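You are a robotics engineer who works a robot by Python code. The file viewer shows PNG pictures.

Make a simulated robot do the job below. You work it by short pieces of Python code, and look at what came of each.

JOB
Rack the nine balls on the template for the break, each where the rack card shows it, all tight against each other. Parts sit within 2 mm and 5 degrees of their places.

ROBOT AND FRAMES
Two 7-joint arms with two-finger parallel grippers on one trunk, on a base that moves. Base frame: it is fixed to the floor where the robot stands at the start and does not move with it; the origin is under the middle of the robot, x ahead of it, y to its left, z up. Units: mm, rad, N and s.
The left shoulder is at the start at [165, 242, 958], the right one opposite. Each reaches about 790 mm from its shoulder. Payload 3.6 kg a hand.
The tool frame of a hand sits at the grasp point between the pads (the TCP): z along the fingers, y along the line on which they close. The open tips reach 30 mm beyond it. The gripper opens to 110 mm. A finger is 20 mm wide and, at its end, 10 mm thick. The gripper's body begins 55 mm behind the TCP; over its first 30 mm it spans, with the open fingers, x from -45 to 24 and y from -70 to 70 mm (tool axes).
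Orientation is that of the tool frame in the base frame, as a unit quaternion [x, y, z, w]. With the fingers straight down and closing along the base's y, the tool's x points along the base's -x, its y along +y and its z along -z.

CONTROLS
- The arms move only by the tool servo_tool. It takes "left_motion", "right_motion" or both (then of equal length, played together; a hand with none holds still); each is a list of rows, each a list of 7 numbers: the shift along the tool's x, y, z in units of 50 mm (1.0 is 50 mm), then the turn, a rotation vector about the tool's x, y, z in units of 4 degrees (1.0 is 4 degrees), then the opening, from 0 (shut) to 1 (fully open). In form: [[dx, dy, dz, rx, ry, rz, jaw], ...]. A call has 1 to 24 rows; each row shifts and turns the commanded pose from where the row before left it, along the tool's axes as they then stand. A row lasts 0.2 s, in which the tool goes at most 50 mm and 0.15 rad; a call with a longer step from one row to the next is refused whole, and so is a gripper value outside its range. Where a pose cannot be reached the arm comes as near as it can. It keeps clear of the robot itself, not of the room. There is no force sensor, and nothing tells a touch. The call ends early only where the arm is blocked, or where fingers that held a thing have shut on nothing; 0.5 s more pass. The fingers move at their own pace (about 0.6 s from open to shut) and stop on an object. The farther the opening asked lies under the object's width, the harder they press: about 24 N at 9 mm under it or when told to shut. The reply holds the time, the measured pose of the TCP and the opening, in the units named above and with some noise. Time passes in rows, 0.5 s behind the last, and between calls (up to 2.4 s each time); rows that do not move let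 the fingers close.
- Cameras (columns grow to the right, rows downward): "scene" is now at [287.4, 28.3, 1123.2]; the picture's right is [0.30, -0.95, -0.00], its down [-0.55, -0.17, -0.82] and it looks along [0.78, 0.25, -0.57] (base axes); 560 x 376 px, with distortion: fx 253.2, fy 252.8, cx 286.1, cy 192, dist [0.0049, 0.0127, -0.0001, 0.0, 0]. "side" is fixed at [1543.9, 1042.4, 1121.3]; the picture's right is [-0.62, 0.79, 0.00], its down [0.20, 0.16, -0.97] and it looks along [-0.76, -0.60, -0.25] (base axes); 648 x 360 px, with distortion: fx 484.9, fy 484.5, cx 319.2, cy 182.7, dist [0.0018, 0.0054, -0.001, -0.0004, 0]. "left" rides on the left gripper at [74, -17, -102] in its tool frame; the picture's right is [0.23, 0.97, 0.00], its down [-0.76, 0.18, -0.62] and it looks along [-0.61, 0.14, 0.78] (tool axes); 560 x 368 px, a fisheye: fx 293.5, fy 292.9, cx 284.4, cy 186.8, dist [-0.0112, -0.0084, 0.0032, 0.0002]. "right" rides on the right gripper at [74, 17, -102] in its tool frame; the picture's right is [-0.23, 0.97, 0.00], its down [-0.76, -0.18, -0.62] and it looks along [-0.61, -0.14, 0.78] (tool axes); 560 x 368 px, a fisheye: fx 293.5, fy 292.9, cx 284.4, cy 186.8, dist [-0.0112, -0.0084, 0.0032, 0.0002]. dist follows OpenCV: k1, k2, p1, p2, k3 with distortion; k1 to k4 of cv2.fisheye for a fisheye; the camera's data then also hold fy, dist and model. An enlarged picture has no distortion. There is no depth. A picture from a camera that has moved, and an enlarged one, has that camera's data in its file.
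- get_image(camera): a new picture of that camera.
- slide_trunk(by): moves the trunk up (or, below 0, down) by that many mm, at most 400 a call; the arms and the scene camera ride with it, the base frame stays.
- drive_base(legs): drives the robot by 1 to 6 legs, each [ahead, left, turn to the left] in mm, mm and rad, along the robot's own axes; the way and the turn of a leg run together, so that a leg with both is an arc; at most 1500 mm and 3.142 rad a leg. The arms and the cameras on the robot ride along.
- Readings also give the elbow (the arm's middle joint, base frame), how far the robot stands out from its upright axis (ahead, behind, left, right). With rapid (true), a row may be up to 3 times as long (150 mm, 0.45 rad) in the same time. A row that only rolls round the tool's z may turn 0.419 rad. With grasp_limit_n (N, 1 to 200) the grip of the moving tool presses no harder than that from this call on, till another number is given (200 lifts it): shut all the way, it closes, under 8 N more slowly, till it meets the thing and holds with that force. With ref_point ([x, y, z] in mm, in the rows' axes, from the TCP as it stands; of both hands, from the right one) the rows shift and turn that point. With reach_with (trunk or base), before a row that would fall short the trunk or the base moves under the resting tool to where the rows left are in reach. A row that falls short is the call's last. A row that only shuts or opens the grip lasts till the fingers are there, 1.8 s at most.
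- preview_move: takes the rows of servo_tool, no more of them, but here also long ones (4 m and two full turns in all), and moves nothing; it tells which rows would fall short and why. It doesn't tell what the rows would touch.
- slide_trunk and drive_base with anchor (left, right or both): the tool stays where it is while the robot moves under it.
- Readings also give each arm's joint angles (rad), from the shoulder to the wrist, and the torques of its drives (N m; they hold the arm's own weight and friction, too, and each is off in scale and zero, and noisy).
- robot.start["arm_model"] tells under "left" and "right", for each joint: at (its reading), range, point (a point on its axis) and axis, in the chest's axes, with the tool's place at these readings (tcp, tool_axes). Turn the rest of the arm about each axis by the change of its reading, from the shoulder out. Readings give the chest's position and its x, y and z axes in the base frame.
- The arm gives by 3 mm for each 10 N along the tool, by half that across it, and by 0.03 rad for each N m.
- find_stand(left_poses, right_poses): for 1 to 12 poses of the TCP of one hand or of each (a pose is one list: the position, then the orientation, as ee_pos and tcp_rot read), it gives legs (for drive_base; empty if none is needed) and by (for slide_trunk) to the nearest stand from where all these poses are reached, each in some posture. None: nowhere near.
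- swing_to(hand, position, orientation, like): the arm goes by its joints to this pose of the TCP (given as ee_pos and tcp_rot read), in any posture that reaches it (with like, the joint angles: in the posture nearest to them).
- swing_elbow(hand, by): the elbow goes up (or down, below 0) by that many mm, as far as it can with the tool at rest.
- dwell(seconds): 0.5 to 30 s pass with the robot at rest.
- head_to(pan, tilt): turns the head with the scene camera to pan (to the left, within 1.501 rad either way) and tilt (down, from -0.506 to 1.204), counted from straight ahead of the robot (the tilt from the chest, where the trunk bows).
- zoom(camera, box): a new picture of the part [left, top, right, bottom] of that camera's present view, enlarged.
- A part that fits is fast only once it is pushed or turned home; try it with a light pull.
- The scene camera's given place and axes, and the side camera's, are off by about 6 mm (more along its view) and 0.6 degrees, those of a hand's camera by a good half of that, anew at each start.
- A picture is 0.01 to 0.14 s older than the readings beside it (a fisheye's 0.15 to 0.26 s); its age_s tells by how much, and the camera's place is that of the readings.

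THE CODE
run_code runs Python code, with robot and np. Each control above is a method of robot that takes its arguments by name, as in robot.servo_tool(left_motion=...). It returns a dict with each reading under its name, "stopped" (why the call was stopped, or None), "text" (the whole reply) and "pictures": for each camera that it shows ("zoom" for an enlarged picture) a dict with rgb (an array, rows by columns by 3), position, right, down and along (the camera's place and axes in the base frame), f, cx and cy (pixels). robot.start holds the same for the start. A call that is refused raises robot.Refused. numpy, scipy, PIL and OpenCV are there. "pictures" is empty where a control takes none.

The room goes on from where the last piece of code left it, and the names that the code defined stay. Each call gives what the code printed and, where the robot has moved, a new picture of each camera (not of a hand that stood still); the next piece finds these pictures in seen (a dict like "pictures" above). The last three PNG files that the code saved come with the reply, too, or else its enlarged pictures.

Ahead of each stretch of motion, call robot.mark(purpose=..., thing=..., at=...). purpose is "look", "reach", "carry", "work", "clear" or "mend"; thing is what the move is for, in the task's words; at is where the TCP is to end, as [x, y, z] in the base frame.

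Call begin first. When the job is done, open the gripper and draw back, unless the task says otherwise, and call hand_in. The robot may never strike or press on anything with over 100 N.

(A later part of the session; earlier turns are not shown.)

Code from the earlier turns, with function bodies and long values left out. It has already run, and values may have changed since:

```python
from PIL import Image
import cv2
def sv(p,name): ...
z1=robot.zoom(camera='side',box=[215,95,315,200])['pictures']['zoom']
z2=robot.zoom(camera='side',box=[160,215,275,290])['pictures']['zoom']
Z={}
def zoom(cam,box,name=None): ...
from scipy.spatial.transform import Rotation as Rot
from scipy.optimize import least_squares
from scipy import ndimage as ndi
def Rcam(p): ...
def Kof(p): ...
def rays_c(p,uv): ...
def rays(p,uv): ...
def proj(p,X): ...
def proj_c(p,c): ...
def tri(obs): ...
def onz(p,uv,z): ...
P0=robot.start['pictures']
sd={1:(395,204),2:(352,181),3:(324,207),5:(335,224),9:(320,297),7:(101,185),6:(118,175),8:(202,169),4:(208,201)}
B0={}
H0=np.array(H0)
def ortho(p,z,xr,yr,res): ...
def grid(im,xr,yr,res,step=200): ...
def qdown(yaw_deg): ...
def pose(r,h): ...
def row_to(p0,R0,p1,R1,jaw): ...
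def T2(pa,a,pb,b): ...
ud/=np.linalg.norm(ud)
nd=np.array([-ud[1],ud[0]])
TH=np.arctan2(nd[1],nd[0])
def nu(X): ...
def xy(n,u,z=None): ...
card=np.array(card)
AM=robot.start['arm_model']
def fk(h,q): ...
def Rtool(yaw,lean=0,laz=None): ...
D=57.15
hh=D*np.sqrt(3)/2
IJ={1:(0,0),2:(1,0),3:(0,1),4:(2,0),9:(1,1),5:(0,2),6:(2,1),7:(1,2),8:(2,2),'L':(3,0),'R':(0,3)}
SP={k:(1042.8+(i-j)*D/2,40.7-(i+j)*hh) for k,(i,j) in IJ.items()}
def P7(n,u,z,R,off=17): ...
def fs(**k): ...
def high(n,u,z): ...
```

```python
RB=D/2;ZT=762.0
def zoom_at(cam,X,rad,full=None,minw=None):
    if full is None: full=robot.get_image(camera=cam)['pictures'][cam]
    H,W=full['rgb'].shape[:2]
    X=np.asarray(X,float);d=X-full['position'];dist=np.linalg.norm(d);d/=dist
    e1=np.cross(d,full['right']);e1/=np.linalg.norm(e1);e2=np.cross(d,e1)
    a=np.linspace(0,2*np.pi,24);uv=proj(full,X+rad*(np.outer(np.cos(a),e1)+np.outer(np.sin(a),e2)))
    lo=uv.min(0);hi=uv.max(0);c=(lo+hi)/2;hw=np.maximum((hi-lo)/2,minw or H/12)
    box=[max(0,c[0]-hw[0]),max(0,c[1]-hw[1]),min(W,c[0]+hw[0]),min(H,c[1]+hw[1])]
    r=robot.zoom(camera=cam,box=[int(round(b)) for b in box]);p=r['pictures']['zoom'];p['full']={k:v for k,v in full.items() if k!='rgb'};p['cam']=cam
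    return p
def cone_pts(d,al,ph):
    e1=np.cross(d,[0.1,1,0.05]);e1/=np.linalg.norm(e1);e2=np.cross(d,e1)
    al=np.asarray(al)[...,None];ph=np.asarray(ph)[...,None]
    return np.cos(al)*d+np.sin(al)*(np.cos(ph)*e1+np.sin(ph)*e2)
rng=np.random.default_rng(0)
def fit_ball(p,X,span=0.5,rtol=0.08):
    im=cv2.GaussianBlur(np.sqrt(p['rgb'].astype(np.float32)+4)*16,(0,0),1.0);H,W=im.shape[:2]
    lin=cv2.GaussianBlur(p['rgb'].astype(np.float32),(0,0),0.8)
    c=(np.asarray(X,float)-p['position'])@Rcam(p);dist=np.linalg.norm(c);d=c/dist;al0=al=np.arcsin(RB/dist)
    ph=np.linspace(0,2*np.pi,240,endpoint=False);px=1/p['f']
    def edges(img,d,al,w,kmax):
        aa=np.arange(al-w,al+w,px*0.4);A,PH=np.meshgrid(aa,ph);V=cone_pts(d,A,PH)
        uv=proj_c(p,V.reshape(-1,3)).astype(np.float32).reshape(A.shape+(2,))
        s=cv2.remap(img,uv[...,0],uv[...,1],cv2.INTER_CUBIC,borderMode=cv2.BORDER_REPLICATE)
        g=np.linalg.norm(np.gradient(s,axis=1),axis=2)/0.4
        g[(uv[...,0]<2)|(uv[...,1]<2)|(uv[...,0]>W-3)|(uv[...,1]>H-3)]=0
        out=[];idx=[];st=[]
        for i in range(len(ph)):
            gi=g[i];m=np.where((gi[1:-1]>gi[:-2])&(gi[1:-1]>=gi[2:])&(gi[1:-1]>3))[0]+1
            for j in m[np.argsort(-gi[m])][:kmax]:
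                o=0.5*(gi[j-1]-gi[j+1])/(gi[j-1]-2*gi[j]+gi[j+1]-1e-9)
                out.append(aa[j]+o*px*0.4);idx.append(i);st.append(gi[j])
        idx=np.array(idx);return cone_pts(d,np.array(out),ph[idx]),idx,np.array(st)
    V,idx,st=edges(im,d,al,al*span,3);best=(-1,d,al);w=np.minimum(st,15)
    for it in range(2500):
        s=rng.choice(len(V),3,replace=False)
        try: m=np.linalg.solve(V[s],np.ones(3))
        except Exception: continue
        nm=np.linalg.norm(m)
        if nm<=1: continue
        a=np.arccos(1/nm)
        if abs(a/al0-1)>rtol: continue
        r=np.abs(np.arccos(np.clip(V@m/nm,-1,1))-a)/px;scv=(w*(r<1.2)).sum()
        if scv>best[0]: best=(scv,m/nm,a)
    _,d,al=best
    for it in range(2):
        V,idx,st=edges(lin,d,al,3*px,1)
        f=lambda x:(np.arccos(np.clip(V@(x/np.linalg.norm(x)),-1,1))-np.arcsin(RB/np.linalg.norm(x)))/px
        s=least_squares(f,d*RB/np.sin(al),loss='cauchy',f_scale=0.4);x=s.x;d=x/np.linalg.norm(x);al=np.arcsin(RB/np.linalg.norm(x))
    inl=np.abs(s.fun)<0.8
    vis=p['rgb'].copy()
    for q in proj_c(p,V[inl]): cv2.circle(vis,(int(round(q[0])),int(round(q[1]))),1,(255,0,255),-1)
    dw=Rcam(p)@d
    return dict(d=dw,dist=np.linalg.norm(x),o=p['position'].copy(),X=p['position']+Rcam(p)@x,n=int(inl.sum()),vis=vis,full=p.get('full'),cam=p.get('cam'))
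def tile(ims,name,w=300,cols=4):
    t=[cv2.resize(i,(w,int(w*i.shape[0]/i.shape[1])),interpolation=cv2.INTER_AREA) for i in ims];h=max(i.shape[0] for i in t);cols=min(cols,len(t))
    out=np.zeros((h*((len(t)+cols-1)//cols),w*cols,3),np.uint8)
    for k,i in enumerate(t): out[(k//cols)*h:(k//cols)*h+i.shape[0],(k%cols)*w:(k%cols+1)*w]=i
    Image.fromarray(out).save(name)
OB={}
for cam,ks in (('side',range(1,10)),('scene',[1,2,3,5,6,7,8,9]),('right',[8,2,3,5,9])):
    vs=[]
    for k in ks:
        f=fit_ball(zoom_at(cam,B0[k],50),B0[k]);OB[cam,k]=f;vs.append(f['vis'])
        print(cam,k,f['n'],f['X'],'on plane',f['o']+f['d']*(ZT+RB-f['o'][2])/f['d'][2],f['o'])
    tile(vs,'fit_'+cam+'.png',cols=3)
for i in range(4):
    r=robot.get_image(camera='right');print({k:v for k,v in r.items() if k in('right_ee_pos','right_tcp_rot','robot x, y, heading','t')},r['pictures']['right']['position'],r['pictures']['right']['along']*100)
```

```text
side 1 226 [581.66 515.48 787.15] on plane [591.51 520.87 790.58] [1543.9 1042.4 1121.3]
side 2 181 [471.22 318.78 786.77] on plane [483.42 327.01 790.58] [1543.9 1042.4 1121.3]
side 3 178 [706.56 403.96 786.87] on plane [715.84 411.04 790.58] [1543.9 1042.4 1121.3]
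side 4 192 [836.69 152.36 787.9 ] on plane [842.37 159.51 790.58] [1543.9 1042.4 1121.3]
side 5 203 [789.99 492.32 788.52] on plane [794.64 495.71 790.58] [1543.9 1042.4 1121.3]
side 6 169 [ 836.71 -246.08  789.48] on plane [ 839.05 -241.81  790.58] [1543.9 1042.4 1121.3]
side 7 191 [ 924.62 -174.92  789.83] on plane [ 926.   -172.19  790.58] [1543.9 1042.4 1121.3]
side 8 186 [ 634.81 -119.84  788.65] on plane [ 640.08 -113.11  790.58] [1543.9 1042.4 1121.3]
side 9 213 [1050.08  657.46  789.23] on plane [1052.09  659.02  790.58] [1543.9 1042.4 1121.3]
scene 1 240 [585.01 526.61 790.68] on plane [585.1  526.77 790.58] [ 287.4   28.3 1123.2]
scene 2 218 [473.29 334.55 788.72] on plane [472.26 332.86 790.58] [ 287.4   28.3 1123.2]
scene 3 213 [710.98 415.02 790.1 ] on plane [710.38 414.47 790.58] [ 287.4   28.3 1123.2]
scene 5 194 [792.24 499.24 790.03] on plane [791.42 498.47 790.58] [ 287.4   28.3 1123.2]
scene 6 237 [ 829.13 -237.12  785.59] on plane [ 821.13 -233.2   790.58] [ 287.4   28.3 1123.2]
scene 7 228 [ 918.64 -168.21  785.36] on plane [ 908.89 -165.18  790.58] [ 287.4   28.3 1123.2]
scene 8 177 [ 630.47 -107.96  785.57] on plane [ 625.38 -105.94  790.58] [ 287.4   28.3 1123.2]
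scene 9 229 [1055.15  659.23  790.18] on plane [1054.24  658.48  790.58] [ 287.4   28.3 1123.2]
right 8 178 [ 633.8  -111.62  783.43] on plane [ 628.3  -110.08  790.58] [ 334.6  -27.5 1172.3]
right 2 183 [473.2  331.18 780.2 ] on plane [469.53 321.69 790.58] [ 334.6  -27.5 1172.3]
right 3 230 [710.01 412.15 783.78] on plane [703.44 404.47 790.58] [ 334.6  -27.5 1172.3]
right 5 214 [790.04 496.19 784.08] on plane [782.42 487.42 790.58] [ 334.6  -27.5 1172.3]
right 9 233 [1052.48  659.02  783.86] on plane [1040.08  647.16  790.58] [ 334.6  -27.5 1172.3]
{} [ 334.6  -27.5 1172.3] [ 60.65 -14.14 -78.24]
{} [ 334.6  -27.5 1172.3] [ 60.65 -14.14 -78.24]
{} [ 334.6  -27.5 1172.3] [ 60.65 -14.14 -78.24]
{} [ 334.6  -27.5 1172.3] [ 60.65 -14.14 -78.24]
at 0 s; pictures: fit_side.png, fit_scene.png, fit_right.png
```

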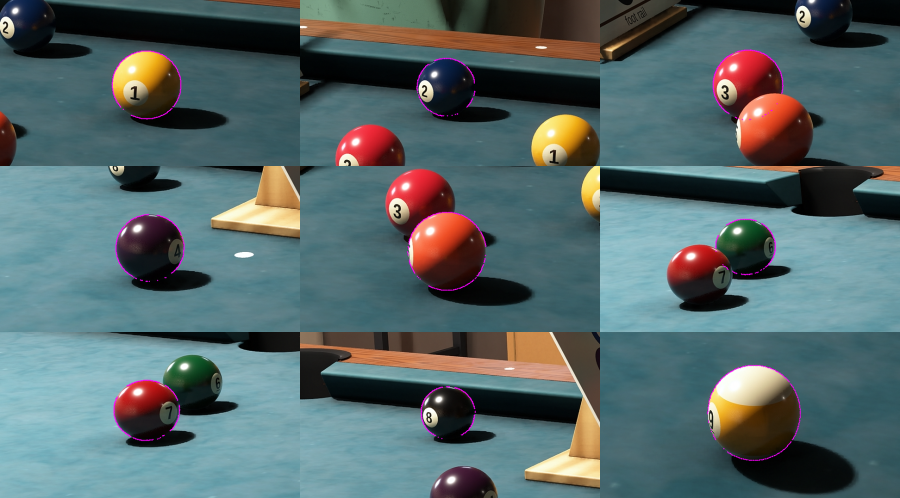

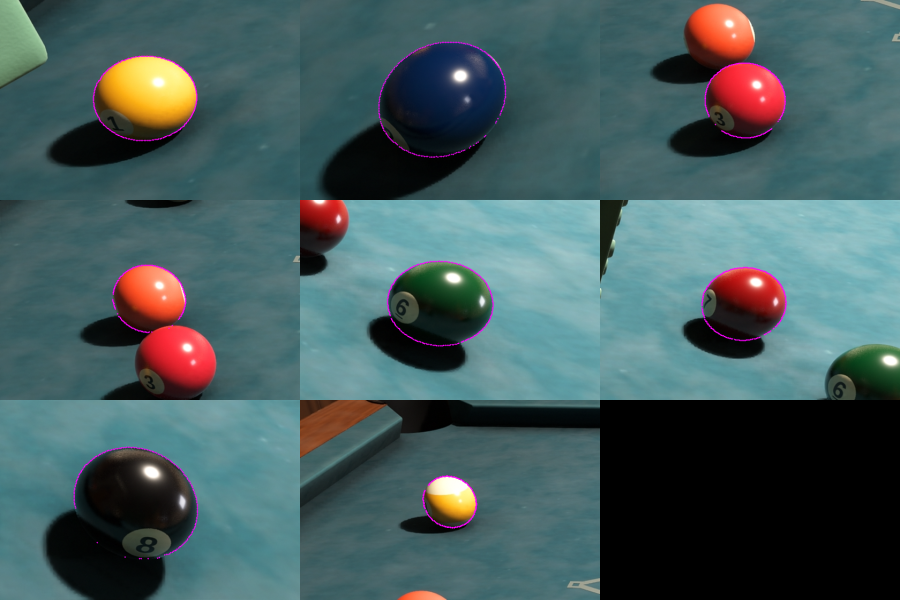

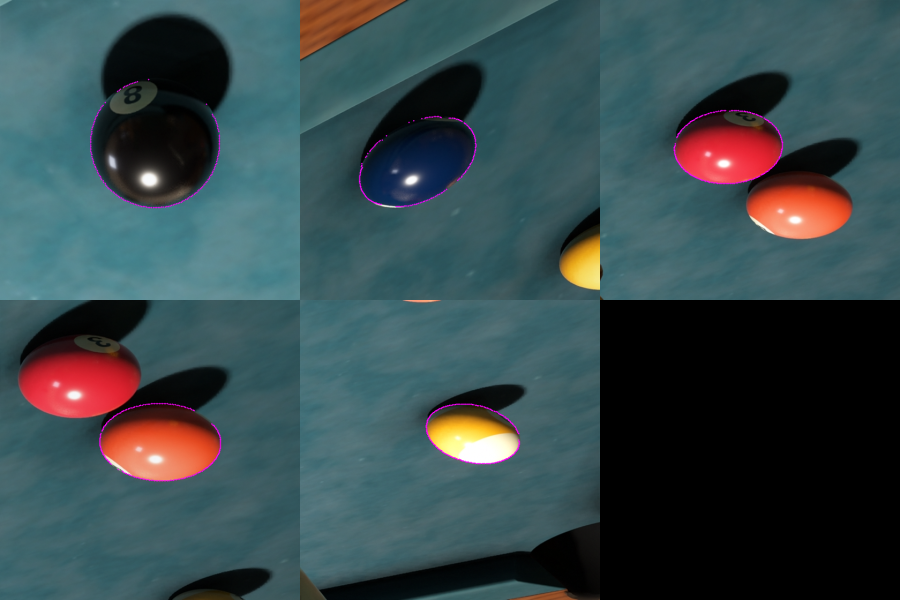

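```python
HK=[1,3,5,'R',7,8,6,'L',4,2]   # order of H0
def rect(p,C,half,res,z):
    a=np.arange(-half,half+1e-6,res);A,B=np.meshgrid(a,a,indexing='ij')   # rows: -n, cols: +u
    Pw=np.c_[C[:2]+np.outer(-A.ravel(),nd)+np.outer(B.ravel(),ud),np.full(A.size,z)]
    uv=proj(p,Pw).astype(np.float32).reshape(A.shape+(2,))
    return cv2.remap(p['rgb'],uv[...,0],uv[...,1],cv2.INTER_CUBIC),Pw.reshape(A.shape+(3,))
def fit_hole(p,X,half=16):
    im,Pw=rect(p,X,half,0.1,X[2]);g=cv2.GaussianBlur(im[...,0].astype(np.float32),(0,0),2)
    lo,hi=np.percentile(g,20),np.percentile(g,92);m=g<(lo+hi)/2
    lab,nl=ndi.label(m);edge=set(np.r_[lab[0],lab[-1],lab[:,0],lab[:,-1]]);best=None
    for l in range(1,nl+1):
        if l in edge: continue
        ar=(lab==l).sum()*0.01
        if ar>25 and (best is None or ar>best[0]): best=(ar,l)
    if best is None: return dict(ok=False,vis=im)
    mk=lab==best[1];C=Pw[mk].mean(0);d=C-p['position'];d/=np.linalg.norm(d)
    im=im.copy();im[mk^ndi.binary_erosion(mk,iterations=2)]=(255,0,255)
    return dict(ok=True,d=d,o=p['position'].copy(),X=C,area=best[0],vis=im)
for cam in ('side','scene'):
    vs=[]
    for k,X in zip(HK,H0):
        f=fit_hole(zoom_at(cam,X,20),X,half=22);vs.append(f['vis'])
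        if f['ok']: OB[cam,('h',k)]=f;print(cam,k,nu(f['X']),round(f['area'],1))
    tile(vs,'holes_'+cam+'.png',w=200,cols=5)
f=fit_ball(zoom_at('left',B0[2],50),B0[2]);OB['left',2]=f;print(f['X'],f['n'])
f=fit_ball(zoom_at('left',B0[3],50),B0[3]);OB['left',3]=f;print(f['X'],f['n'])
f=fit_ball(zoom_at('left',B0[8],50),B0[8]);OB['left',8]=f;print(f['X'],f['n'])
Image.fromarray(rect(z2,H0.mean(0),130,0.4,761)[0]).save('tm.png')
```

```text
side 1 [1040.7    44.48  760.74] 49.7
side 3 [1012.77   -5.6   761.02] 48.0
side 5 [984.69 -55.38 761.15] 47.6
side R [ 957.2  -105.37  761.49] 47.8
side 7 [1013.84 -105.71  761.49] 47.5
side 8 [1041.96 -155.32  761.47] 47.8
side 6 [1069.94 -105.61  761.34] 47.8
side L [1126.49 -105.83  761.23] 48.6
side 4 [1097.94  -55.78  761.13] 47.6
side 2 [1069.24   -5.58  760.91] 48.6
scene 1 [1039.93   39.24  760.74] 45.4
scene 3 [1012.18  -10.32  761.02] 45.3
scene 5 [984.45 -59.91 761.15] 44.7
scene R [ 956.32 -109.45  761.49] 44.2
scene 7 [1013.28 -108.91  761.49] 44.3
scene 8 [1042.73 -158.06  761.47] 44.2
scene 6 [1070.2  -108.34  761.34] 45.1
scene L [1126.7  -107.91  761.23] 44.5
scene 4 [1098.09  -58.74  761.13] 43.1
scene 2 [1069.22   -9.8   760.91] 45.2
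[467.38 326.25 794.5 ] 181
[703.29 410.99 798.11] 222
[ 630.51 -114.7   793.39] 133
at 0 s; pictures: holes_side.png, holes_scene.png, tm.png
```

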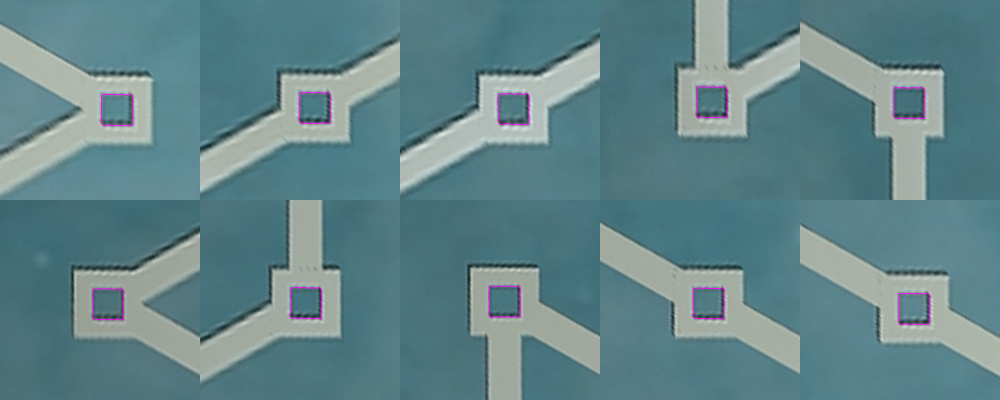

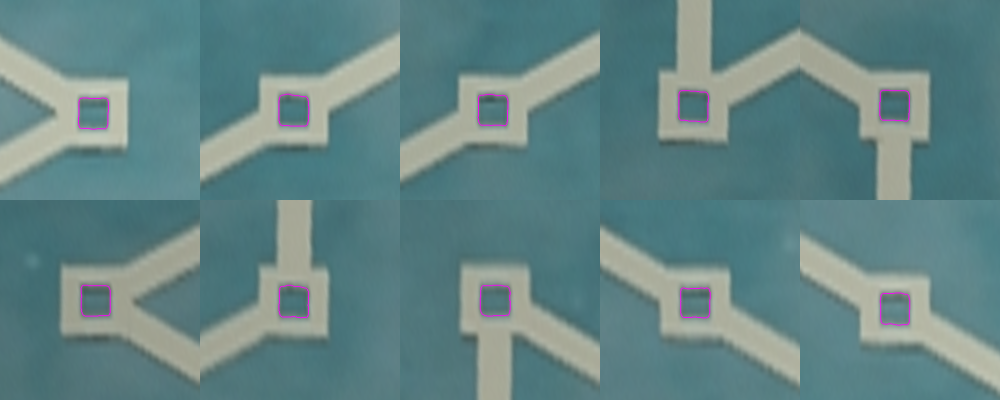

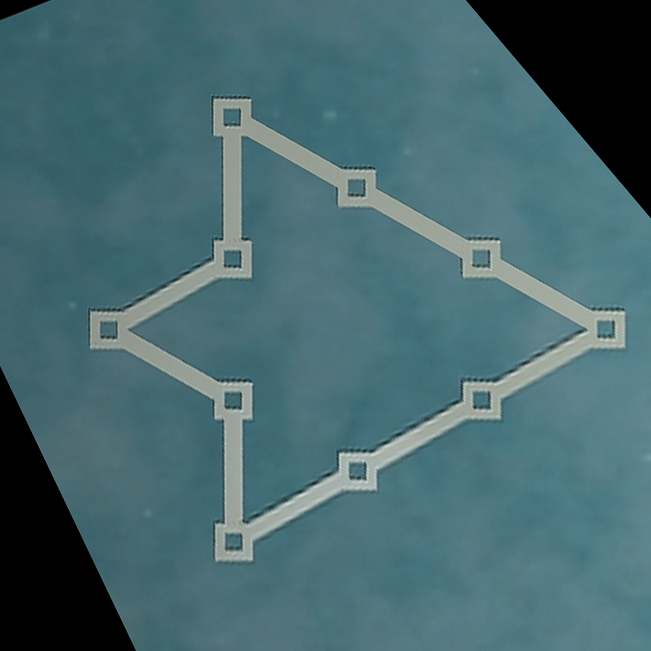

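```python
cams=['side','scene','right','left'];sig={'side':(6,.6),'scene':(6,.6),'right':(3.5,.35),'left':(3.5,.35)}
def holepos(k,t,z):
    i,j=IJ[k];n_=np.array([np.cos(t[2]),np.sin(t[2])]);u_=np.array([n_[1],-n_[0]])
    return np.r_[t[:2]+n_*(i-j)*t[3]/2-u_*(i+j)*t[4]*np.sqrt(3)/2,z]
def unpack(x): return x[0],x[1:6],x[6:24].reshape(9,2),x[24:].reshape(-1,6)
def res(x,show=False):
    z,t,b,c=unpack(x);r=[]
    for (cam,k),f in OB.items():
        cc=c[cams.index(cam)];o=f['o']+cc[:3];d=Rot.from_rotvec(cc[3:]).apply(f['d'])
        X=holepos(k[1],t,z+0.15) if isinstance(k,tuple) else np.r_[b[k-1],z+RB]
        v=X-o;L=np.linalg.norm(v);e=(v/L-d)*L;r+=list(e/0.12)
        if not isinstance(k,tuple): r.append((L/f['dist']-1)/0.004)
        if show: print(cam,k,e,round(L/f.get('dist',L),4))
    for cam,cc in zip(cams,c): r+=list(cc[:3]/sig[cam][0])+list(np.degrees(cc[3:])/sig[cam][1])
    return np.array(r)
x0=np.r_[760,H0[0][:2],TH,D,D,np.array([B0[k][:2] for k in range(1,10)]).ravel(),np.zeros(24)]
s=least_squares(res,x0,loss='soft_l1',x_scale='jac');res(s.x,True);z,t,b,c=unpack(s.x);print(z,t,np.degrees(t[2]),'\n',b,'\n',c[:,:3],'\n',np.degrees(c[:,3:]))
```

```text
side 1 [-0.02 -0.04  0.11] 1.0024
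side 2 [-0.03  0.05 -0.01] 1.0009
side 3 [ 0.01 -0.01 -0.01] 0.9985
side 4 [-0. -0.  0.] 0.9979
side 5 [-0.02  0.01  0.03] 1.0031
side 6 [-0.02 -0.02  0.1 ] 0.9999
side 7 [-0.02 -0.02  0.1 ] 1.0003
side 8 [ 0.04  0.03 -0.21] 1.0003
side 9 [-0.02 -0.    0.04] 1.0028
scene 1 [0.01 0.03 0.06] 1.0024
scene 2 [ 0.05 -0.04 -0.01] 0.998
scene 3 [-0.07  0.03 -0.06] 1.0029
scene 5 [ 0.03 -0.02  0.01] 1.0025
scene 6 [0.02 0.01 0.02] 0.9995
scene 7 [0.02 0.01 0.04] 0.9987
scene 8 [-0.01 -0.02 -0.  ] 0.996
scene 9 [ 0.04 -0.    0.09] 1.0032
right 8 [-0.02 -0.   -0.01] 0.9939
right 2 [-0.   -0.02 -0.02] 0.9939
right 3 [0.04 0.01 0.05] 1.0022
right 5 [-0.01  0.01  0.  ] 1.0034
right 9 [-0.01  0.01 -0.02] 1.0027
side ('h', 1) [ 0.    0.   -0.01] 1.0
side ('h', 3) [ 0.01  0.01 -0.05] 1.0
side ('h', 5) [ 0.02  0.01 -0.05] 1.0
side ('h', 'R') [ 0.04 -0.03 -0.03] 1.0
side ('h', 7) [ 0.02 -0.04  0.03] 1.0
side ('h', 8) [ 0.01 -0.02  0.02] 1.0
side ('h', 6) [-0.    0.02 -0.04] 1.0
side ('h', 'L') [-0.   -0.01  0.03] 1.0
side ('h', 4) [-0.    0.02 -0.04] 1.0
side ('h', 2) [-0.01  0.04 -0.05] 1.0
scene ('h', 1) [ 0.03 -0.02  0.04] 1.0
scene ('h', 3) [-0.01 -0.02 -0.04] 1.0
scene ('h', 5) [-0.01  0.01 -0.01] 1.0
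scene ('h', 'R') [-0.01  0.02  0.01] 1.0
scene ('h', 7) [-0.04  0.01 -0.07] 1.0
scene ('h', 8) [-0.06  0.02 -0.08] 1.0
scene ('h', 6) [-0.02  0.04 -0.  ] 1.0
scene ('h', 'L') [ 0.13 -0.1   0.17] 1.0
scene ('h', 4) [-0.04  0.05 -0.04] 1.0
scene ('h', 2) [-0.02 -0.04 -0.06] 1.0
left 2 [-0.01  0.02 -0.  ] 0.9972
left 3 [ 0.01 -0.03 -0.01] 1.0039
left 8 [0.01 0.01 0.  ] 0.9957
760.6122887296602 [1007.31  259.03    0.29   57.18   57.18] 16.558564890656818 
 [[ 577.88  524.34]
 [ 467.38  329.1 ]
 [ 705.58  414.16]
 [ 834.17  162.57]
 [ 785.95  499.29]
 [ 829.96 -237.61]
 [ 918.11 -167.53]
 [ 628.66 -110.4 ]
 [1048.16  663.22]] 
 [[ 3.74  2.53 -0.5 ]
 [-2.96 -5.46  0.68]
 [-2.12 -2.74  5.02]
 [ 1.85  4.39 -5.37]] 
 [[ 0.15  0.27 -0.4 ]
 [-0.26 -0.16  0.67]
 [ 0.34  0.22  0.22]
 [-0.16  0.24 -0.12]]
at 0 s; pictures: none, as the robot has not moved
```

```python
ZT=z;TM=t.copy();TH=TM[2];nd=np.array([np.cos(TH),np.sin(TH)]);ud=np.array([nd[1],-nd[0]])
BALL={k:np.r_[b[k-1],ZT+RB] for k in range(1,10)};BALL0={k:v.copy() for k,v in BALL.items()}
HOLE={k:holepos(k,TM,ZT+0.15) for k in HK};SPOT={k:holepos(k,TM,ZT+RB) for k in range(1,10)}
CC={cam:cc.copy() for cam,cc in zip(cams,c)}
for k in BALL: print(k,nu(BALL[k]),nu(SPOT[k]))
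LIM=np.array(AM['left']['range'])
def ik(h,q,p,R,it=40,extra=None):
    q=np.array(q,float)
    for _ in range(it):
        pp,RR,pts,ax=fk(h,q);e=np.r_[(p-pp)/300,Rot.from_matrix(R@RR.T).as_rotvec()]
        J=np.r_[np.cross(ax,pp-pts).T/300,ax.T]
        if extra is not None:
            Je=np.cross(ax,pts[3]-pts).T/300;Je[:,3:]=0;w=0.08;J=np.r_[J,w*Je];e=np.r_[e,w*(extra-pts[3])/300]
        elif np.linalg.norm(e)<2e-4: break
        free=np.ones(7,bool)
        for _2 in range(3):
            Jf=J*free;dq=np.linalg.solve(Jf.T@Jf+1e-3*np.eye(7),Jf.T@e)
            bad=free&(((q<=LIM[:,0]+1e-3)&(dq<0))|((q>=LIM[:,1]-1e-3)&(dq>0)))
            if not bad.any(): break
            free&=~bad
        dq*=min(1,0.3/(np.abs(dq).max()+1e-12));q=np.clip(q+dq,LIM[:,0],LIM[:,1])
    pp,RR,pts,ax=fk(h,q)
    return q,np.linalg.norm(p-pp)+300*Rot.from_matrix(R@RR.T).magnitude(),pts
def chest_at(n,u,az,z=1165,sx=0,pitch=0):
    R=Rot.from_euler('z',TH+np.radians(az));return xy(n,u,z)+R.apply([sx,0,0]),(R*Rot.from_euler('y',pitch)).as_matrix()
cardpts=np.array([xy(n,-8+129*s,772+225*s) for n in np.linspace(495,710,12) for s in np.linspace(0,1,12)])
def segd(P,a,b):
    t=np.clip((P-a)@(b-a)/((b-a)@(b-a)),0,1);return np.linalg.norm(P-a-t[:,None]*(b-a),axis=1).min()
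def sim(h,ch,q,wps,verbose=True):
    cp,cR=ch;p0,R0,_,_=fk(h,q);p0=cp+cR@p0;R0=Rot.from_matrix(cR@R0)
    for name,p1,R1 in wps:
        rv=(R0.inv()*R1).as_rotvec();n=int(max(np.linalg.norm(p1-p0)/25,np.linalg.norm(rv)/0.08))+1;em=0;cm=1e9
        for i in range(1,n+1):
            p=p0+(p1-p0)*i/n;R=R0*Rot.from_rotvec(rv*i/n)
            q,e,pts=ik(h,q,cR.T@(p-cp),cR.T@R.as_matrix());em=max(em,e);W=pts@cR.T+cp
            cm=min(cm,segd(cardpts,W[1],W[3]),segd(cardpts,W[3],W[5]),segd(cardpts,W[5],p))
        if verbose: print('%-7s'%name,q,'err %.0f'%em,'elbow',nu(W[3]).round(),'card %.0f'%cm)
        p0,R0=p1,R1
    return q
def tcp_for(X,R,off=17): return X-R.apply([0,0,off])
up=lambda h_:np.array([0,0,h_*1.])
def side_wps():
    w=[]
    for k,gy,gl,py in ((8,-55,0,10),(6,-55,28,7),(7,-48,30,30)):
        Rg=Rtool(gy,gl);Rp=Rtool(py,32);via=xy(900,120,900);Rv=Rtool(-20,28)
        w+=[('via',via,Rv),('v2',xy(830,330,900),Rtool(-40,25)),('ab',tcp_for(BALL[k],Rg)+up(90),Rg),('g%d'%k,tcp_for(BALL[k],Rg),Rg),('ab',tcp_for(BALL[k],Rg)+up(90),Rg),('v2',xy(830,330,900),Rtool(-40,25)),('via',via,Rv),('p%d'%k,tcp_for(SPOT[k],Rp),Rp)]
    return w
for h,ch in (('left',chest_at(195,30,-74)),('right',chest_at(195,-80,74))):
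    cp,cR=ch;print(h,'shoulder',nu(cp+cR@np.array(AM[h]['point'][1])))
    _,p,R=side_wps()[0];sols=[]
    for i in range(40):
        q,e,pts=ik(h,rng.uniform(LIM[:,0],LIM[:,1]),cR.T@(p-cp),cR.T@R.as_matrix(),80,extra=cR.T@(xy(650,40,1330)-cp));q,e,pts=ik(h,q,cR.T@(p-cp),cR.T@R.as_matrix())
        if e<1 and pts[3][2]>100 and not any(np.abs(q-s_).max()<0.5 for s_ in sols): sols.append(q)
    for q in sols: print(q)
    for q in sols:
        if q[5]>0: print('--');sim(h,ch,q,side_wps())
```

```text
.] card 193
g6      [ 1.7  -0.12  2.55  1.34  1.71  0.44  1.79] err 0 elbow [ 499.  288. 1182.] card 179
ab      [ 1.92 -0.18  2.51  1.5   1.47  0.53  1.93] err 0 elbow [ 479.  280. 1250.] card 187
v2      [1.97 0.08 2.39 1.61 1.47 0.59 1.82] err 0 elbow [ 555.  252. 1266.] card 184
via     [2.03 0.4  2.18 1.84 1.82 0.7  1.34] err 0 elbow [ 640.  190. 1275.] card 117
p6      [1.38 1.11 2.49 0.87 1.45 0.58 2.15] err 0 elbow [ 741.   15. 1119.] card 134
via     [2.09 0.43 2.21 1.84 1.84 0.62 1.31] err 0 elbow [ 647.  176. 1286.] card 130
v2      [2.03 0.15 2.48 1.61 1.41 0.47 1.85] err 0 elbow [ 572.  238. 1281.] card 117
ab      [1.91 0.1  2.52 1.36 1.37 0.48 1.94] err 0 elbow [ 561.  256. 1246.] card 196
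g7      [1.67 0.14 2.57 1.19 1.6  0.42 1.82] err 0 elbow [ 575.  261. 1172.] card 171
ab      [1.89 0.07 2.47 1.36 1.41 0.52 1.92] err 0 elbow [ 554.  261. 1240.] card 180
v2      [2.   0.11 2.44 1.61 1.44 0.53 1.84] err 0 elbow [ 564.  245. 1274.] card 184
via     [2.08 0.43 2.21 1.84 1.84 0.64 1.31] err 0 elbow [ 646.  178. 1284.] card 117
p7      [ 2.31  1.28  2.4   1.23  1.77 -0.26  1.9 ] err 0 elbow [ 744.  -39. 1197.] card 131
right shoulder [ 432.75  -31.9  1165.  ]
[2.97 0.94 1.59 1.82 2.38 0.18 0.81]
[ 0.07  2.2  -1.63  1.82 -2.86  0.14 -0.32]
[-0.05  2.2  -1.59  1.82  2.86  0.13  0.29]
[ 2.97  0.94  1.59  1.82 -0.68 -0.18 -2.24]
[-0.01  2.2  -1.6   1.82 -0.02 -0.13 -3.  ]
[ 0.06  2.2  -1.63  1.82  0.33 -0.14  2.91]
--
via     [2.97 0.94 1.59 1.82 2.38 0.18 0.81] err 0 elbow [ 700.   15. 1322.] card 130
v2      [2.97 1.23 0.94 1.57 1.48 0.72 1.77] err 0 elbow [ 722.   54. 1249.] card 117
ab      [2.97 1.41 0.57 2.08 1.23 1.36 1.41] err 0 elbow [ 726.   71. 1204.] card 157
g8      [2.97 1.63 0.71 1.95 1.48 1.3  1.42] err 0 elbow [ 724.   81. 1133.] card 91
ab      [2.89 1.42 0.63 2.08 1.23 1.39 1.4 ] err 0 elbow [ 728.   69. 1199.] card 107
v2      [2.81 1.26 1.02 1.57 1.5  0.79 1.76] err 0 elbow [ 728.   44. 1237.] card 158
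via     [2.67 0.93 1.68 1.82 1.96 0.36 1.28] err 0 elbow [ 711.  -32. 1309.] card 117
p8      [1.67 0.82 2.57 1.05 1.4  0.34 2.06] err 0 elbow [ 719. -161. 1160.] card 139
via     [2.29 0.89 1.78 1.82 1.83 0.63 1.48] err 0 elbow [ 721.  -89. 1274.] card 130
v2      [2.32 1.32 1.34 1.57 1.57 0.97 1.75] err 0 elbow [ 739.   23. 1204.] card 117
ab      [2.23 1.69 1.16 1.43 1.71 1.2  1.78] err 0 elbow [ 712.  108. 1135.] card 130
g6      [2.34 1.82 1.24 1.27 1.84 0.96 1.79] err 0 elbow [ 695.  126. 1100.] card 95
ab      [2.22 1.69 1.17 1.43 1.71 1.2  1.78] err 0 elbow [ 712.  108. 1136.] card 104
v2      [2.34 1.32 1.33 1.57 1.56 0.97 1.75] err 0 elbow [ 739.   23. 1205.] card 135
via     [2.33 0.9  1.77 1.82 1.84 0.59 1.46] err 0 elbow [ 720.  -83. 1279.] card 117
p6      [1.55 0.92 2.57 0.89 1.24 0.44 2.23] err 0 elbow [ 729. -130. 1138.] card 141
via     [2.39 0.91 1.76 1.82 1.85 0.55 1.44] err 0 elbow [ 719.  -74. 1286.] card 130
v2      [2.45 1.31 1.25 1.57 1.55 0.93 1.75] err 0 elbow [ 737.   27. 1212.] card 117
ab      [2.4  1.55 1.13 1.3  1.64 0.98 1.93] err 0 elbow [ 727.   76. 1159.] card 139
g7      [2.49 1.71 1.21 1.13 1.74 0.76 1.95] err 0 elbow [ 712.  101. 1115.] card 92
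ab      [2.39 1.55 1.13 1.3  1.64 0.98 1.93] err 0 elbow [ 727.   76. 1159.] card 104
v2      [2.46 1.31 1.25 1.57 1.55 0.93 1.75] err 0 elbow [ 737.   27. 1213.] card 144
via     [2.43 0.91 1.75 1.82 1.86 0.52 1.42] err 0 elbow [ 718.  -69. 1289.] card 117
p7      [1.95 1.07 2.56 1.23 1.55 0.47 1.15] err 0 elbow [ 740.  -85. 1193.] card 135
--
via     [ 0.07  2.2  -1.63  1.82 -2.86  0.14 -0.32] err 0 elbow [ 688.   54. 1325.] card 130
v2      [ 0.62  2.27 -2.34  1.57 -2.82 -0.14 -0.29] err 0 elbow [ 642.  157. 1302.] card 117
ab      [ 0.58  2.57 -2.57  2.11 -2.86 -0.28 -0.24] err 32 elbow [ 565.  171. 1364.] card 155
g8      [ 0.7   2.39 -2.57  2.09 -2.86 -0.06 -0.23] err 85 elbow [ 606.  182. 1315.] card 120
ab      [ 0.58  2.57 -2.57  2.11 -2.86 -0.28 -0.24] err 69 elbow [ 565.  171. 1364.] card 131
v2      [ 0.63  2.27 -2.34  1.57 -2.85 -0.14 -0.25] err 15 elbow [ 641.  158. 1302.] card 161
via     [ 0.07  2.2  -1.63  1.82 -2.83  0.14 -0.36] err 0 elbow [ 688.   55. 1325.] card 117
p8      [-1.15  2.08 -0.36  1.18 -2.86 -0.03 -0.26] err 25 elbow [ 739.  -91. 1198.] card 139
via     [ 0.07  2.2  -1.63  1.82 -2.86  0.14 -0.32] err 6 elbow [ 688.   54. 1325.] card 130
v2      [ 0.62  2.27 -2.34  1.57 -2.82 -0.14 -0.29] err 0 elbow [ 642.  157. 1302.] card 117
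ab      [ 1.02  2.57 -2.57  1.43 -0.96  0.22 -2.52] err 36 elbow [ 546.  238. 1277.] card 189
g6      [ 1.37  2.57 -2.57  1.24 -1.62  0.4  -2.14] err 35 elbow [ 539.  262. 1191.] card 181
ab      [ 1.02  2.57 -2.57  1.43 -0.96  0.22 -2.52] err 27 elbow [ 546.  238. 1277.] card 192
v2      [ 0.78  2.36 -2.3   1.57 -0.95  0.2  -2.46] err 0 elbow [ 614.  186. 1299.] card 183
via     [-0.17  2.2  -1.55  1.82 -0.67 -0.18 -2.24] err 0 elbow [ 700.   16. 1322.] card 117
p6      [-1.15  1.74  0.08  0.98 -1.51  0.36 -2.26] err 33 elbow [ 745.   -8. 1161.] card 141
via     [ 0.24  2.21 -1.68  1.82 -2.34  0.21 -0.96] err 0 elbow [ 679.   82. 1322.] card 130
v2      [ 0.53  2.21 -2.36  1.57 -2.23 -0.19 -0.77] err 0 elbow [ 656.  141. 1301.] card 117
ab      [ 0.84  2.26 -2.57  1.35 -2.86 -0.16 -0.19] err 10 elbow [ 631.  186. 1271.] card 189
g7      [ 1.44  2.41 -2.56  1.13 -1.61  0.36 -2.16] err 27 elbow [ 583.  243. 1171.] card 171
ab      [ 1.17  2.51 -2.32  1.3  -1.5   0.47 -2.3 ] err 0 elbow [ 563.  243. 1241.] card 181
v2      [ 1.    2.5  -2.21  1.57 -1.55  0.45 -2.19] err 0 elbow [ 573.  224. 1279.] card 183
via     [ 0.75  2.27 -1.81  1.82 -2.13  0.56 -1.63] err 0 elbow [ 645.  161. 1290.] card 117
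p7      [ 0.65  1.66 -1.56  1.23 -1.48  0.26 -2.77] err 0 elbow [ 735.   53. 1163.] card 132
--
via     [-0.05  2.2  -1.59  1.82  2.86  0.13  0.29] err 0 elbow [ 694.   36. 1325.] card 130
v2      [ 0.7   2.31 -2.33  1.57  2.81 -0.14  0.31] err 0 elbow [ 629.  170. 1302.] card 117
ab      [ 0.66  2.57 -2.57  2.1   2.86 -0.21  0.28] err 47 elbow [ 561.  186. 1350.] card 150
g8      [ 0.94  2.57 -2.57  2.    1.99 -0.31  1.18] err 69 elbow [ 549.  229. 1295.] card 136
ab      [ 0.66  2.57 -2.57  2.1   2.86 -0.21  0.28] err 58 elbow [ 561.  186. 1350.] card 142
v2      [ 0.69  2.31 -2.33  1.57  2.86 -0.14  0.27] err 38 elbow [ 630.  169. 1302.] card 156
via     [-0.05  2.2  -1.59  1.82  2.86  0.13  0.29] err 0 elbow [ 694.   36. 1325.] card 117
p8      [-1.15  1.97 -0.18  1.09  1.81 -0.19  1.27] err 36 elbow [ 744.  -65. 1186.] card 139
via     [-0.83  2.24 -1.37  1.82  1.83  0.61  1.47] err 0 elbow [ 720.  -86. 1277.] card 130
v2      [-0.79  1.82 -1.83  1.57  1.56  0.96  1.75] err 0 elbow [ 738.   24. 1206.] card 117
ab      [-0.89  1.45 -2.01  1.43  1.71  1.21  1.78] err 0 elbow [ 712.  107. 1134.] card 130
g6      [-0.77  1.32 -1.94  1.27  1.85  0.97  1.79] err 0 elbow [ 696.  126. 1099.] card 93
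ab      [-0.89  1.45 -2.01  1.43  1.71  1.21  1.78] err 0 elbow [ 712.  107. 1135.] card 103
v2      [-0.77  1.83 -1.84  1.57  1.56  0.96  1.75] err 0 elbow [ 738.   24. 1207.] card 134
via     [-0.78  2.24 -1.38  1.82  1.84  0.57  1.45] err 0 elbow [ 720.  -79. 1282.] card 117
p6      [-1.15  1.96 -0.34  1.05  0.02  0.12  3.  ] err 28 elbow [ 745.  -57. 1184.] card 141
via     [ 0.04  2.2  -1.62  1.82  0.24 -0.13  3.  ] err 8 elbow [ 689.   51. 1325.] card 130
v2      [ 0.64  2.28 -2.34  1.57  0.1   0.13  2.93] err 0 elbow [ 639.  160. 1302.] card 117
ab      [ 0.87  2.27 -2.57  1.33  0.04  0.17  3.  ] err 7 elbow [ 628.  191. 1269.] card 191
g7      [ 1.43  2.41 -2.56  1.13  1.72 -0.36  1.16] err 43 elbow [ 583.  243. 1171.] card 171
ab      [ 1.17  2.52 -2.32  1.3   1.87 -0.47  1.09] err 0 elbow [ 562.  244. 1240.] card 182
v2      [ 1.    2.5  -2.21  1.57  1.82 -0.45  1.18] err 0 elbow [ 573.  224. 1279.] card 183
via     [ 0.76  2.27 -1.81  1.82  1.3  -0.57  1.8 ] err 0 elbow [ 645.  162. 1290.] card 117
p7      [ 0.72  1.66 -1.62  1.23  1.78 -0.26  0.51] err 0 elbow [ 734.   54. 1162.] card 132
at 0 s; pictures: none, as the robot has not moved
```

```python
robot.mark(purpose='reach',thing='8 ball',at=[629,-110,807])
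S=robot.slide_trunk(by=200);print(S['text'])
```

```text
t: 2.9
left_ee_pos: [294.2, 264.5, 1288.7]
left_tcp_rot: [-0.003, 0.997, 0.0, 0.076]
left_gripper_width: 109.9
left_joint angles: [2.957, 1.012, -1.785, 2.032, -1.726, 2.503, -3.009]
left_joint torques: [6.45, -5.91, 3.71, -4.1, -0.12, 0.09, -0.06]
left_elbow: [150.9, 491.0, 1339.7]
right_ee_pos: [409.9, -45.0, 1267.7]
right_tcp_rot: [0.0, 1.0, 0.001, 0.0]
right_gripper_width: 109.8
right_joint angles: [2.539, 0.281, -1.669, 1.47, -1.599, 2.211, -2.697]
right_joint torques: [11.9, 0.44, 4.98, -4.35, 0.11, 0.14, -0.05]
right_elbow: [297.5, -298.3, 1380.7]
trunk travel left (down, up): [-279.0, 484.0]
robot x, y, heading: [-1.9, -2.8, -0.004]
stands out: [465.0, 270.0, 560.0, 365.0]
chest position: [61.0, 0.1, 1165.9]
chest axes: [[0.9858, 0.0, -0.1677], [0.0, 1.0, -0.0001], [0.1677, 0.0, 0.9858]]
head pan, tilt: [0.309, 0.609]
the left hand was carried 69.0 mm aside
at 3 s; pictures: scene, right, left, side
```

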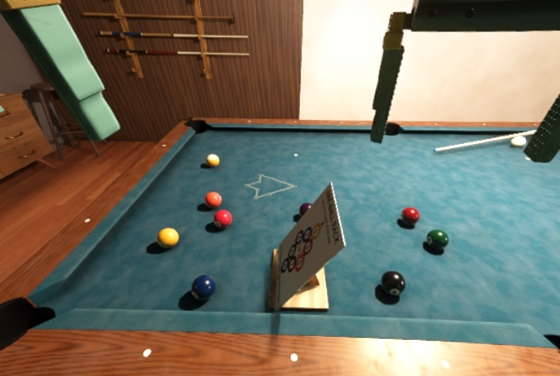

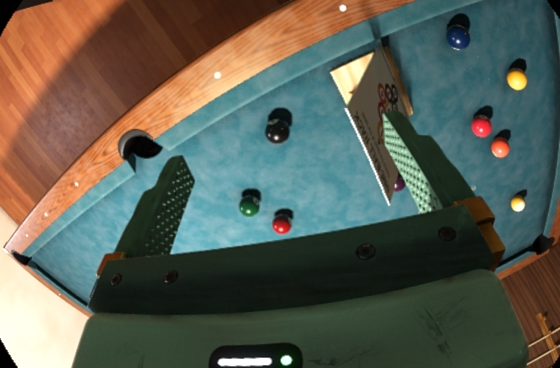

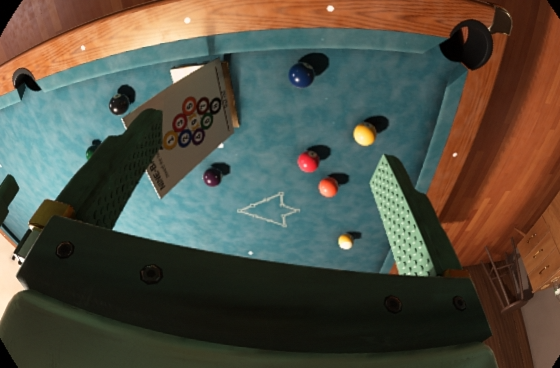

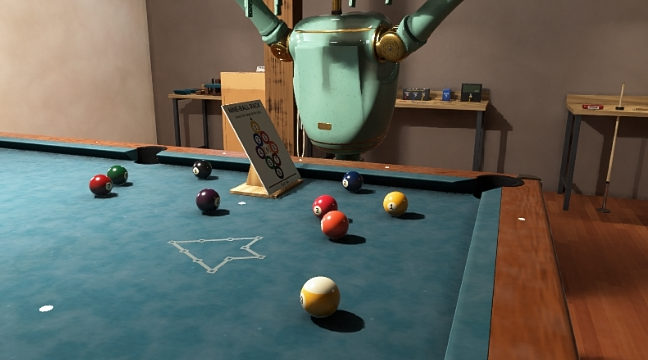

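```python
P1=dict(seen)
zoom('side',[270,110,400,180],'waist')
zoom('side',[190,0,340,160],'post')
zoom('scene',[0,60,200,260],'room')
print('stool/dresser/wall feet',nu(onz(P1['scene'],[(66,163),(50,160),(20,182),(0,195),(100,152),(150,141)],0)).round())
print('left cam',nu(onz(P1['left'],[(487,268),(520,245),(550,195),(500,310)],0)).round())
print('corner',nu(onz(P1['left'],[(505,10),(503,100),(470,220)],803)).round())
o=P1['side']['position']
for uv in [(320,152),(362,152),(303,135),(385,135),(293,70),(398,70)]:
    d=rays(P1['side'],uv)[0];tt=(np.array([0,0])-o[:2])@d[:2]/(d[:2]@d[:2]);print(uv,o+d*tt)
```

```text
stool/dresser/wall feet [[ 2588. -2412.     0.]
 [ 2651. -2631.     0.]
 [ 2202. -2556.     0.]
 [ 1989. -2537.     0.]
 [ 2865. -2221.     0.]
 [ 3196. -1786.     0.]]
left cam [[ 3340. -2579.     0.]
 [ 2834. -2828.     0.]
 [ 1917. -2635.     0.]
 [ 5766. -4503.     0.]]
corner [[ 334. -632.  803.]
 [ 568. -705.  803.]
 [1084. -815.  803.]]
(320, 152) [  78.91 -101.1   758.18]
(362, 152) [-19.18  29.6  758.84]
(303, 135) [ 124.56 -148.46  826.04]
(385, 135) [-61.32 105.01 827.61]
(293, 70) [ 150.34 -172.45 1069.83]
(398, 70) [ -78.13  140.52 1070.21]
at 3 s; pictures: waist.png, post.png, room.png
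```

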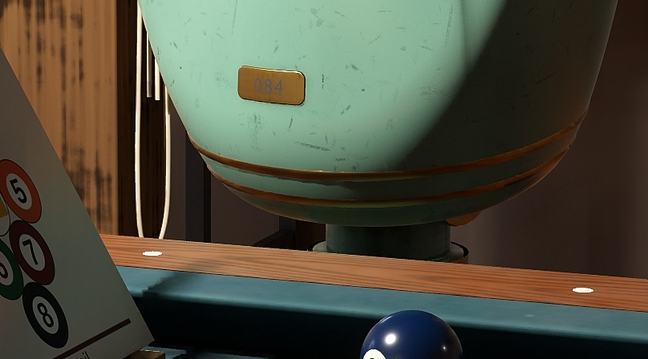

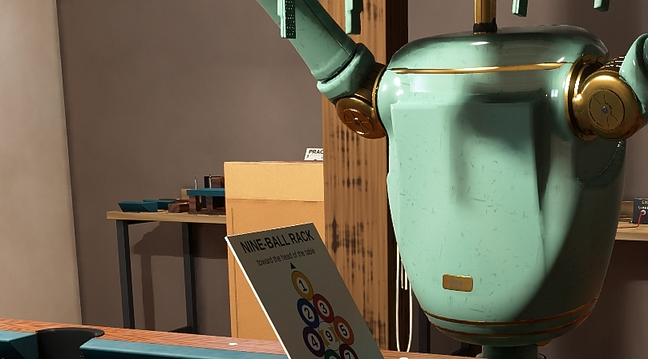

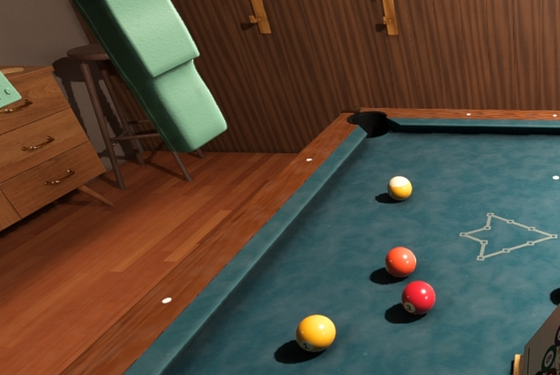

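```python
def CH(n,u,az): return chest_at(n,u,az,1165.9,63,0.1685)
def sols_for(h,ch,p,R,elb,N=30):
    cp,cR=ch;sols=[]
    for i in range(N):
        q,e,pts=ik(h,rng.uniform(LIM[:,0],LIM[:,1]),cR.T@(p-cp),cR.T@R.as_matrix(),60,extra=cR.T@(elb-cp));q,e,pts=ik(h,q,cR.T@(p-cp),cR.T@R.as_matrix())
        if e<1 and q[1]<1.57 and q[0]>1 and not any(np.abs(q-s_).max()<0.5 for s_ in sols): sols.append(q)
    return sols
ch=CH(192,-60,-60);print('shoulder',nu(ch[0]+ch[1]@np.array(AM['left']['point'][1])))
def side_wps():
    w=[]
    for k,gy,gl,py in ((8,-55,5,10),(6,-55,28,7),(7,-48,32,28)):
        Rg=Rtool(gy,gl);Rp=Rtool(py,32);via=xy(900,120,900);Rv=Rtool(-20,28)
        if k!=8: w+=[('via',via,Rv)]
        w+=[('ab',tcp_for(BALL[k],Rg)+up(90),Rg),('g%d'%k,tcp_for(BALL[k],Rg),Rg),('v2',xy(830,300,900),Rtool(-40,25)),('via',via,Rv),('p%d'%k,tcp_for(SPOT[k],Rp),Rp)]
    return w
print('from present');sim('left',ch,np.array(S['left_joint angles']),side_wps())
_,p,R=side_wps()[0]
for q in sols_for('left',ch,p,R,xy(600,50,1400)):
    print('--',q);sim('left',ch,q,side_wps())
```

```text
shoulder [ 442.2  -109.83 1162.78]
from present
ab      [ 1.85  0.62 -1.97  1.86 -2.07  1.43 -2.2 ] err 0 elbow [ 714.   45. 1183.] card 93
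g8      [ 1.66  0.56 -2.02  1.74 -2.18  1.28 -2.13] err 0 elbow [ 705.   58. 1129.] card 78
v2      [ 1.82  0.85 -2.    1.42 -2.18  1.14 -2.37] err 0 elbow [ 743.  -23. 1169.] card 81
via     [ 1.91  1.34 -2.09  1.73 -2.42  1.22 -2.18] err 0 elbow [ 749. -174. 1166.] card 114
p8      [ 1.7   1.55 -2.29  1.2  -2.14  0.66 -1.99] err 0 elbow [ 726. -241. 1142.] card 139
via     [ 1.92  1.34 -2.09  1.73 -2.42  1.22 -2.18] err 0 elbow [ 749. -174. 1166.] card 130
ab      [ 1.71  0.37 -1.91  1.   -2.08  1.07 -2.55] err 0 elbow [ 668.  107. 1144.] card 102
g6      [ 1.52  0.27 -1.89  0.77 -2.08  0.91 -2.55] err 0 elbow [ 640.  120. 1086.] card 81
v2      [ 1.82  0.85 -1.99  1.42 -2.18  1.14 -2.38] err 0 elbow [ 743.  -23. 1168.] card 87
via     [ 1.91  1.34 -2.08  1.73 -2.42  1.22 -2.18] err 0 elbow [ 749. -175. 1165.] card 114
p6      [ 1.57  1.38 -2.2   1.01 -1.94  0.63 -2.14] err 0 elbow [ 743. -192. 1132.] card 141
via     [ 1.93  1.34 -2.1   1.73 -2.42  1.22 -2.18] err 0 elbow [ 749. -174. 1167.] card 130
ab      [ 1.7   0.51 -1.93  0.94 -2.05  0.95 -2.56] err 0 elbow [ 697.   72. 1141.] card 114
g7      [ 1.49  0.4  -1.89  0.68 -2.    0.78 -2.59] err 0 elbow [ 668.   92. 1081.] card 64
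v2      [ 1.84  0.85 -2.03  1.42 -2.16  1.12 -2.36] err 0 elbow [ 743.  -22. 1173.] card 72
via     [ 1.95  1.33 -2.13  1.73 -2.41  1.21 -2.17] err 0 elbow [ 749. -174. 1168.] card 114
p7      [ 1.7   1.43 -2.25  1.29 -2.35  1.02 -1.62] err 0 elbow [ 740. -207. 1142.] card 136
-- [ 2.27  0.3  -2.57  1.86  2.09 -0.8   1.49]
ab      [ 2.27  0.3  -2.57  1.86  2.09 -0.8   1.49] err 0 elbow [ 645.   89. 1295.] card 155
g8      [ 2.01  0.28 -2.56  1.74  1.83 -0.73  1.61] err 0 elbow [ 652.  115. 1222.] card 122
v2      [ 2.11  0.67 -2.55  1.42  1.77 -0.78  1.34] err 0 elbow [ 722.   13. 1233.] card 121
via     [ 2.28  1.24 -2.57  1.73  1.41 -1.06  1.66] err 0 elbow [ 749. -158. 1201.] card 114
p8      [ 1.96  1.54 -2.57  1.2   1.35 -0.65  1.49] err 0 elbow [ 727. -239. 1144.] card 139
via     [ 2.14  1.3  -2.37  1.73  1.4  -1.14  1.65] err 0 elbow [ 750. -167. 1184.] card 130
ab      [ 1.79  0.34 -2.09  1.    1.75 -0.97  1.16] err 0 elbow [ 662.  114. 1163.] card 102
g6      [ 1.58  0.24 -2.09  0.77  1.68 -0.82  1.06] err 0 elbow [ 637.  128. 1100.] card 96
v2      [ 1.96  0.8  -2.23  1.42  1.65 -1.    1.38] err 0 elbow [ 738.  -11. 1196.] card 103
via     [ 2.14  1.29 -2.37  1.73  1.4  -1.14  1.65] err 0 elbow [ 750. -167. 1185.] card 114
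p6      [ 1.77  1.33 -2.51  1.01  1.6  -0.56  1.33] err 0 elbow [ 747. -181. 1142.] card 141
via     [ 2.17  1.29 -2.41  1.73  1.41 -1.13  1.65] err 0 elbow [ 750. -165. 1188.] card 130
ab      [ 1.79  0.48 -2.15  0.94  1.72 -0.85  1.08] err 0 elbow [ 692.   80. 1160.] card 115
g7      [ 1.56  0.36 -2.12  0.68  1.71 -0.7   0.95] err 0 elbow [ 665.  100. 1095.] card 76
v2      [ 1.99  0.78 -2.29  1.42  1.67 -0.97  1.38] err 0 elbow [ 736.   -8. 1202.] card 87
via     [ 2.2   1.28 -2.45  1.73  1.41 -1.11  1.66] err 0 elbow [ 750. -164. 1191.] card 114
p7      [ 1.94  1.39 -2.57  1.29  1.37 -0.96  2.09] err 0 elbow [ 743. -196. 1153.] card 136
-- [ 2.27  0.3  -2.57  1.86 -1.47  0.8  -2.07]
ab      [ 2.27  0.3  -2.57  1.86 -1.47  0.8  -2.07] err 0 elbow [ 646.   89. 1295.] card 155
g8      [ 2.01  0.28 -2.56  1.74 -1.69  0.73 -1.91] err 0 elbow [ 652.  115. 1222.] card 122
v2      [ 2.12  0.67 -2.56  1.42 -1.77  0.78 -2.2 ] err 0 elbow [ 721.   13. 1234.] card 121
via     [ 2.28  1.24 -2.57  1.73 -2.3   1.06 -2.05] err 0 elbow [ 749. -158. 1201.] card 114
p8      [ 1.96  1.54 -2.57  1.2  -2.13  0.65 -1.98] err 0 elbow [ 727. -239. 1144.] card 139
via     [ 2.14  1.3  -2.37  1.73 -2.36  1.14 -2.11] err 0 elbow [ 750. -167. 1184.] card 130
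ab      [ 1.78  0.34 -2.08  1.   -1.92  0.97 -2.5 ] err 0 elbow [ 662.  113. 1162.] card 102
g6      [ 1.57  0.25 -2.06  0.77 -1.91  0.83 -2.51] err 0 elbow [ 638.  127. 1098.] card 94
v2      [ 1.94  0.8  -2.21  1.42 -2.04  1.02 -2.3 ] err 0 elbow [ 739.  -13. 1193.] card 101
via     [ 2.14  1.3  -2.37  1.73 -2.36  1.14 -2.11] err 0 elbow [ 750. -167. 1184.] card 114
p6      [ 1.74  1.34 -2.45  1.01 -1.85  0.57 -2.11] err 0 elbow [ 746. -183. 1140.] card 141
via     [ 2.17  1.29 -2.41  1.73 -2.35  1.13 -2.1 ] err 0 elbow [ 750. -166. 1187.] card 130
ab      [ 1.78  0.48 -2.13  0.94 -1.88  0.86 -2.51] err 0 elbow [ 692.   79. 1159.] card 116
g7      [ 1.55  0.37 -2.08  0.68 -1.83  0.71 -2.56] err 0 elbow [ 666.   98. 1092.] card 74
v2      [ 1.97  0.79 -2.26  1.42 -2.01  0.99 -2.29] err 0 elbow [ 737.  -10. 1199.] card 84
via     [ 2.19  1.28 -2.44  1.73 -2.34  1.11 -2.09] err 0 elbow [ 750. -164. 1190.] card 114
p7      [ 1.92  1.4  -2.53  1.29 -2.29  0.97 -1.57] err 0 elbow [ 743. -198. 1152.] card 136
at 3 s; pictures: none, as the robot has not moved
```

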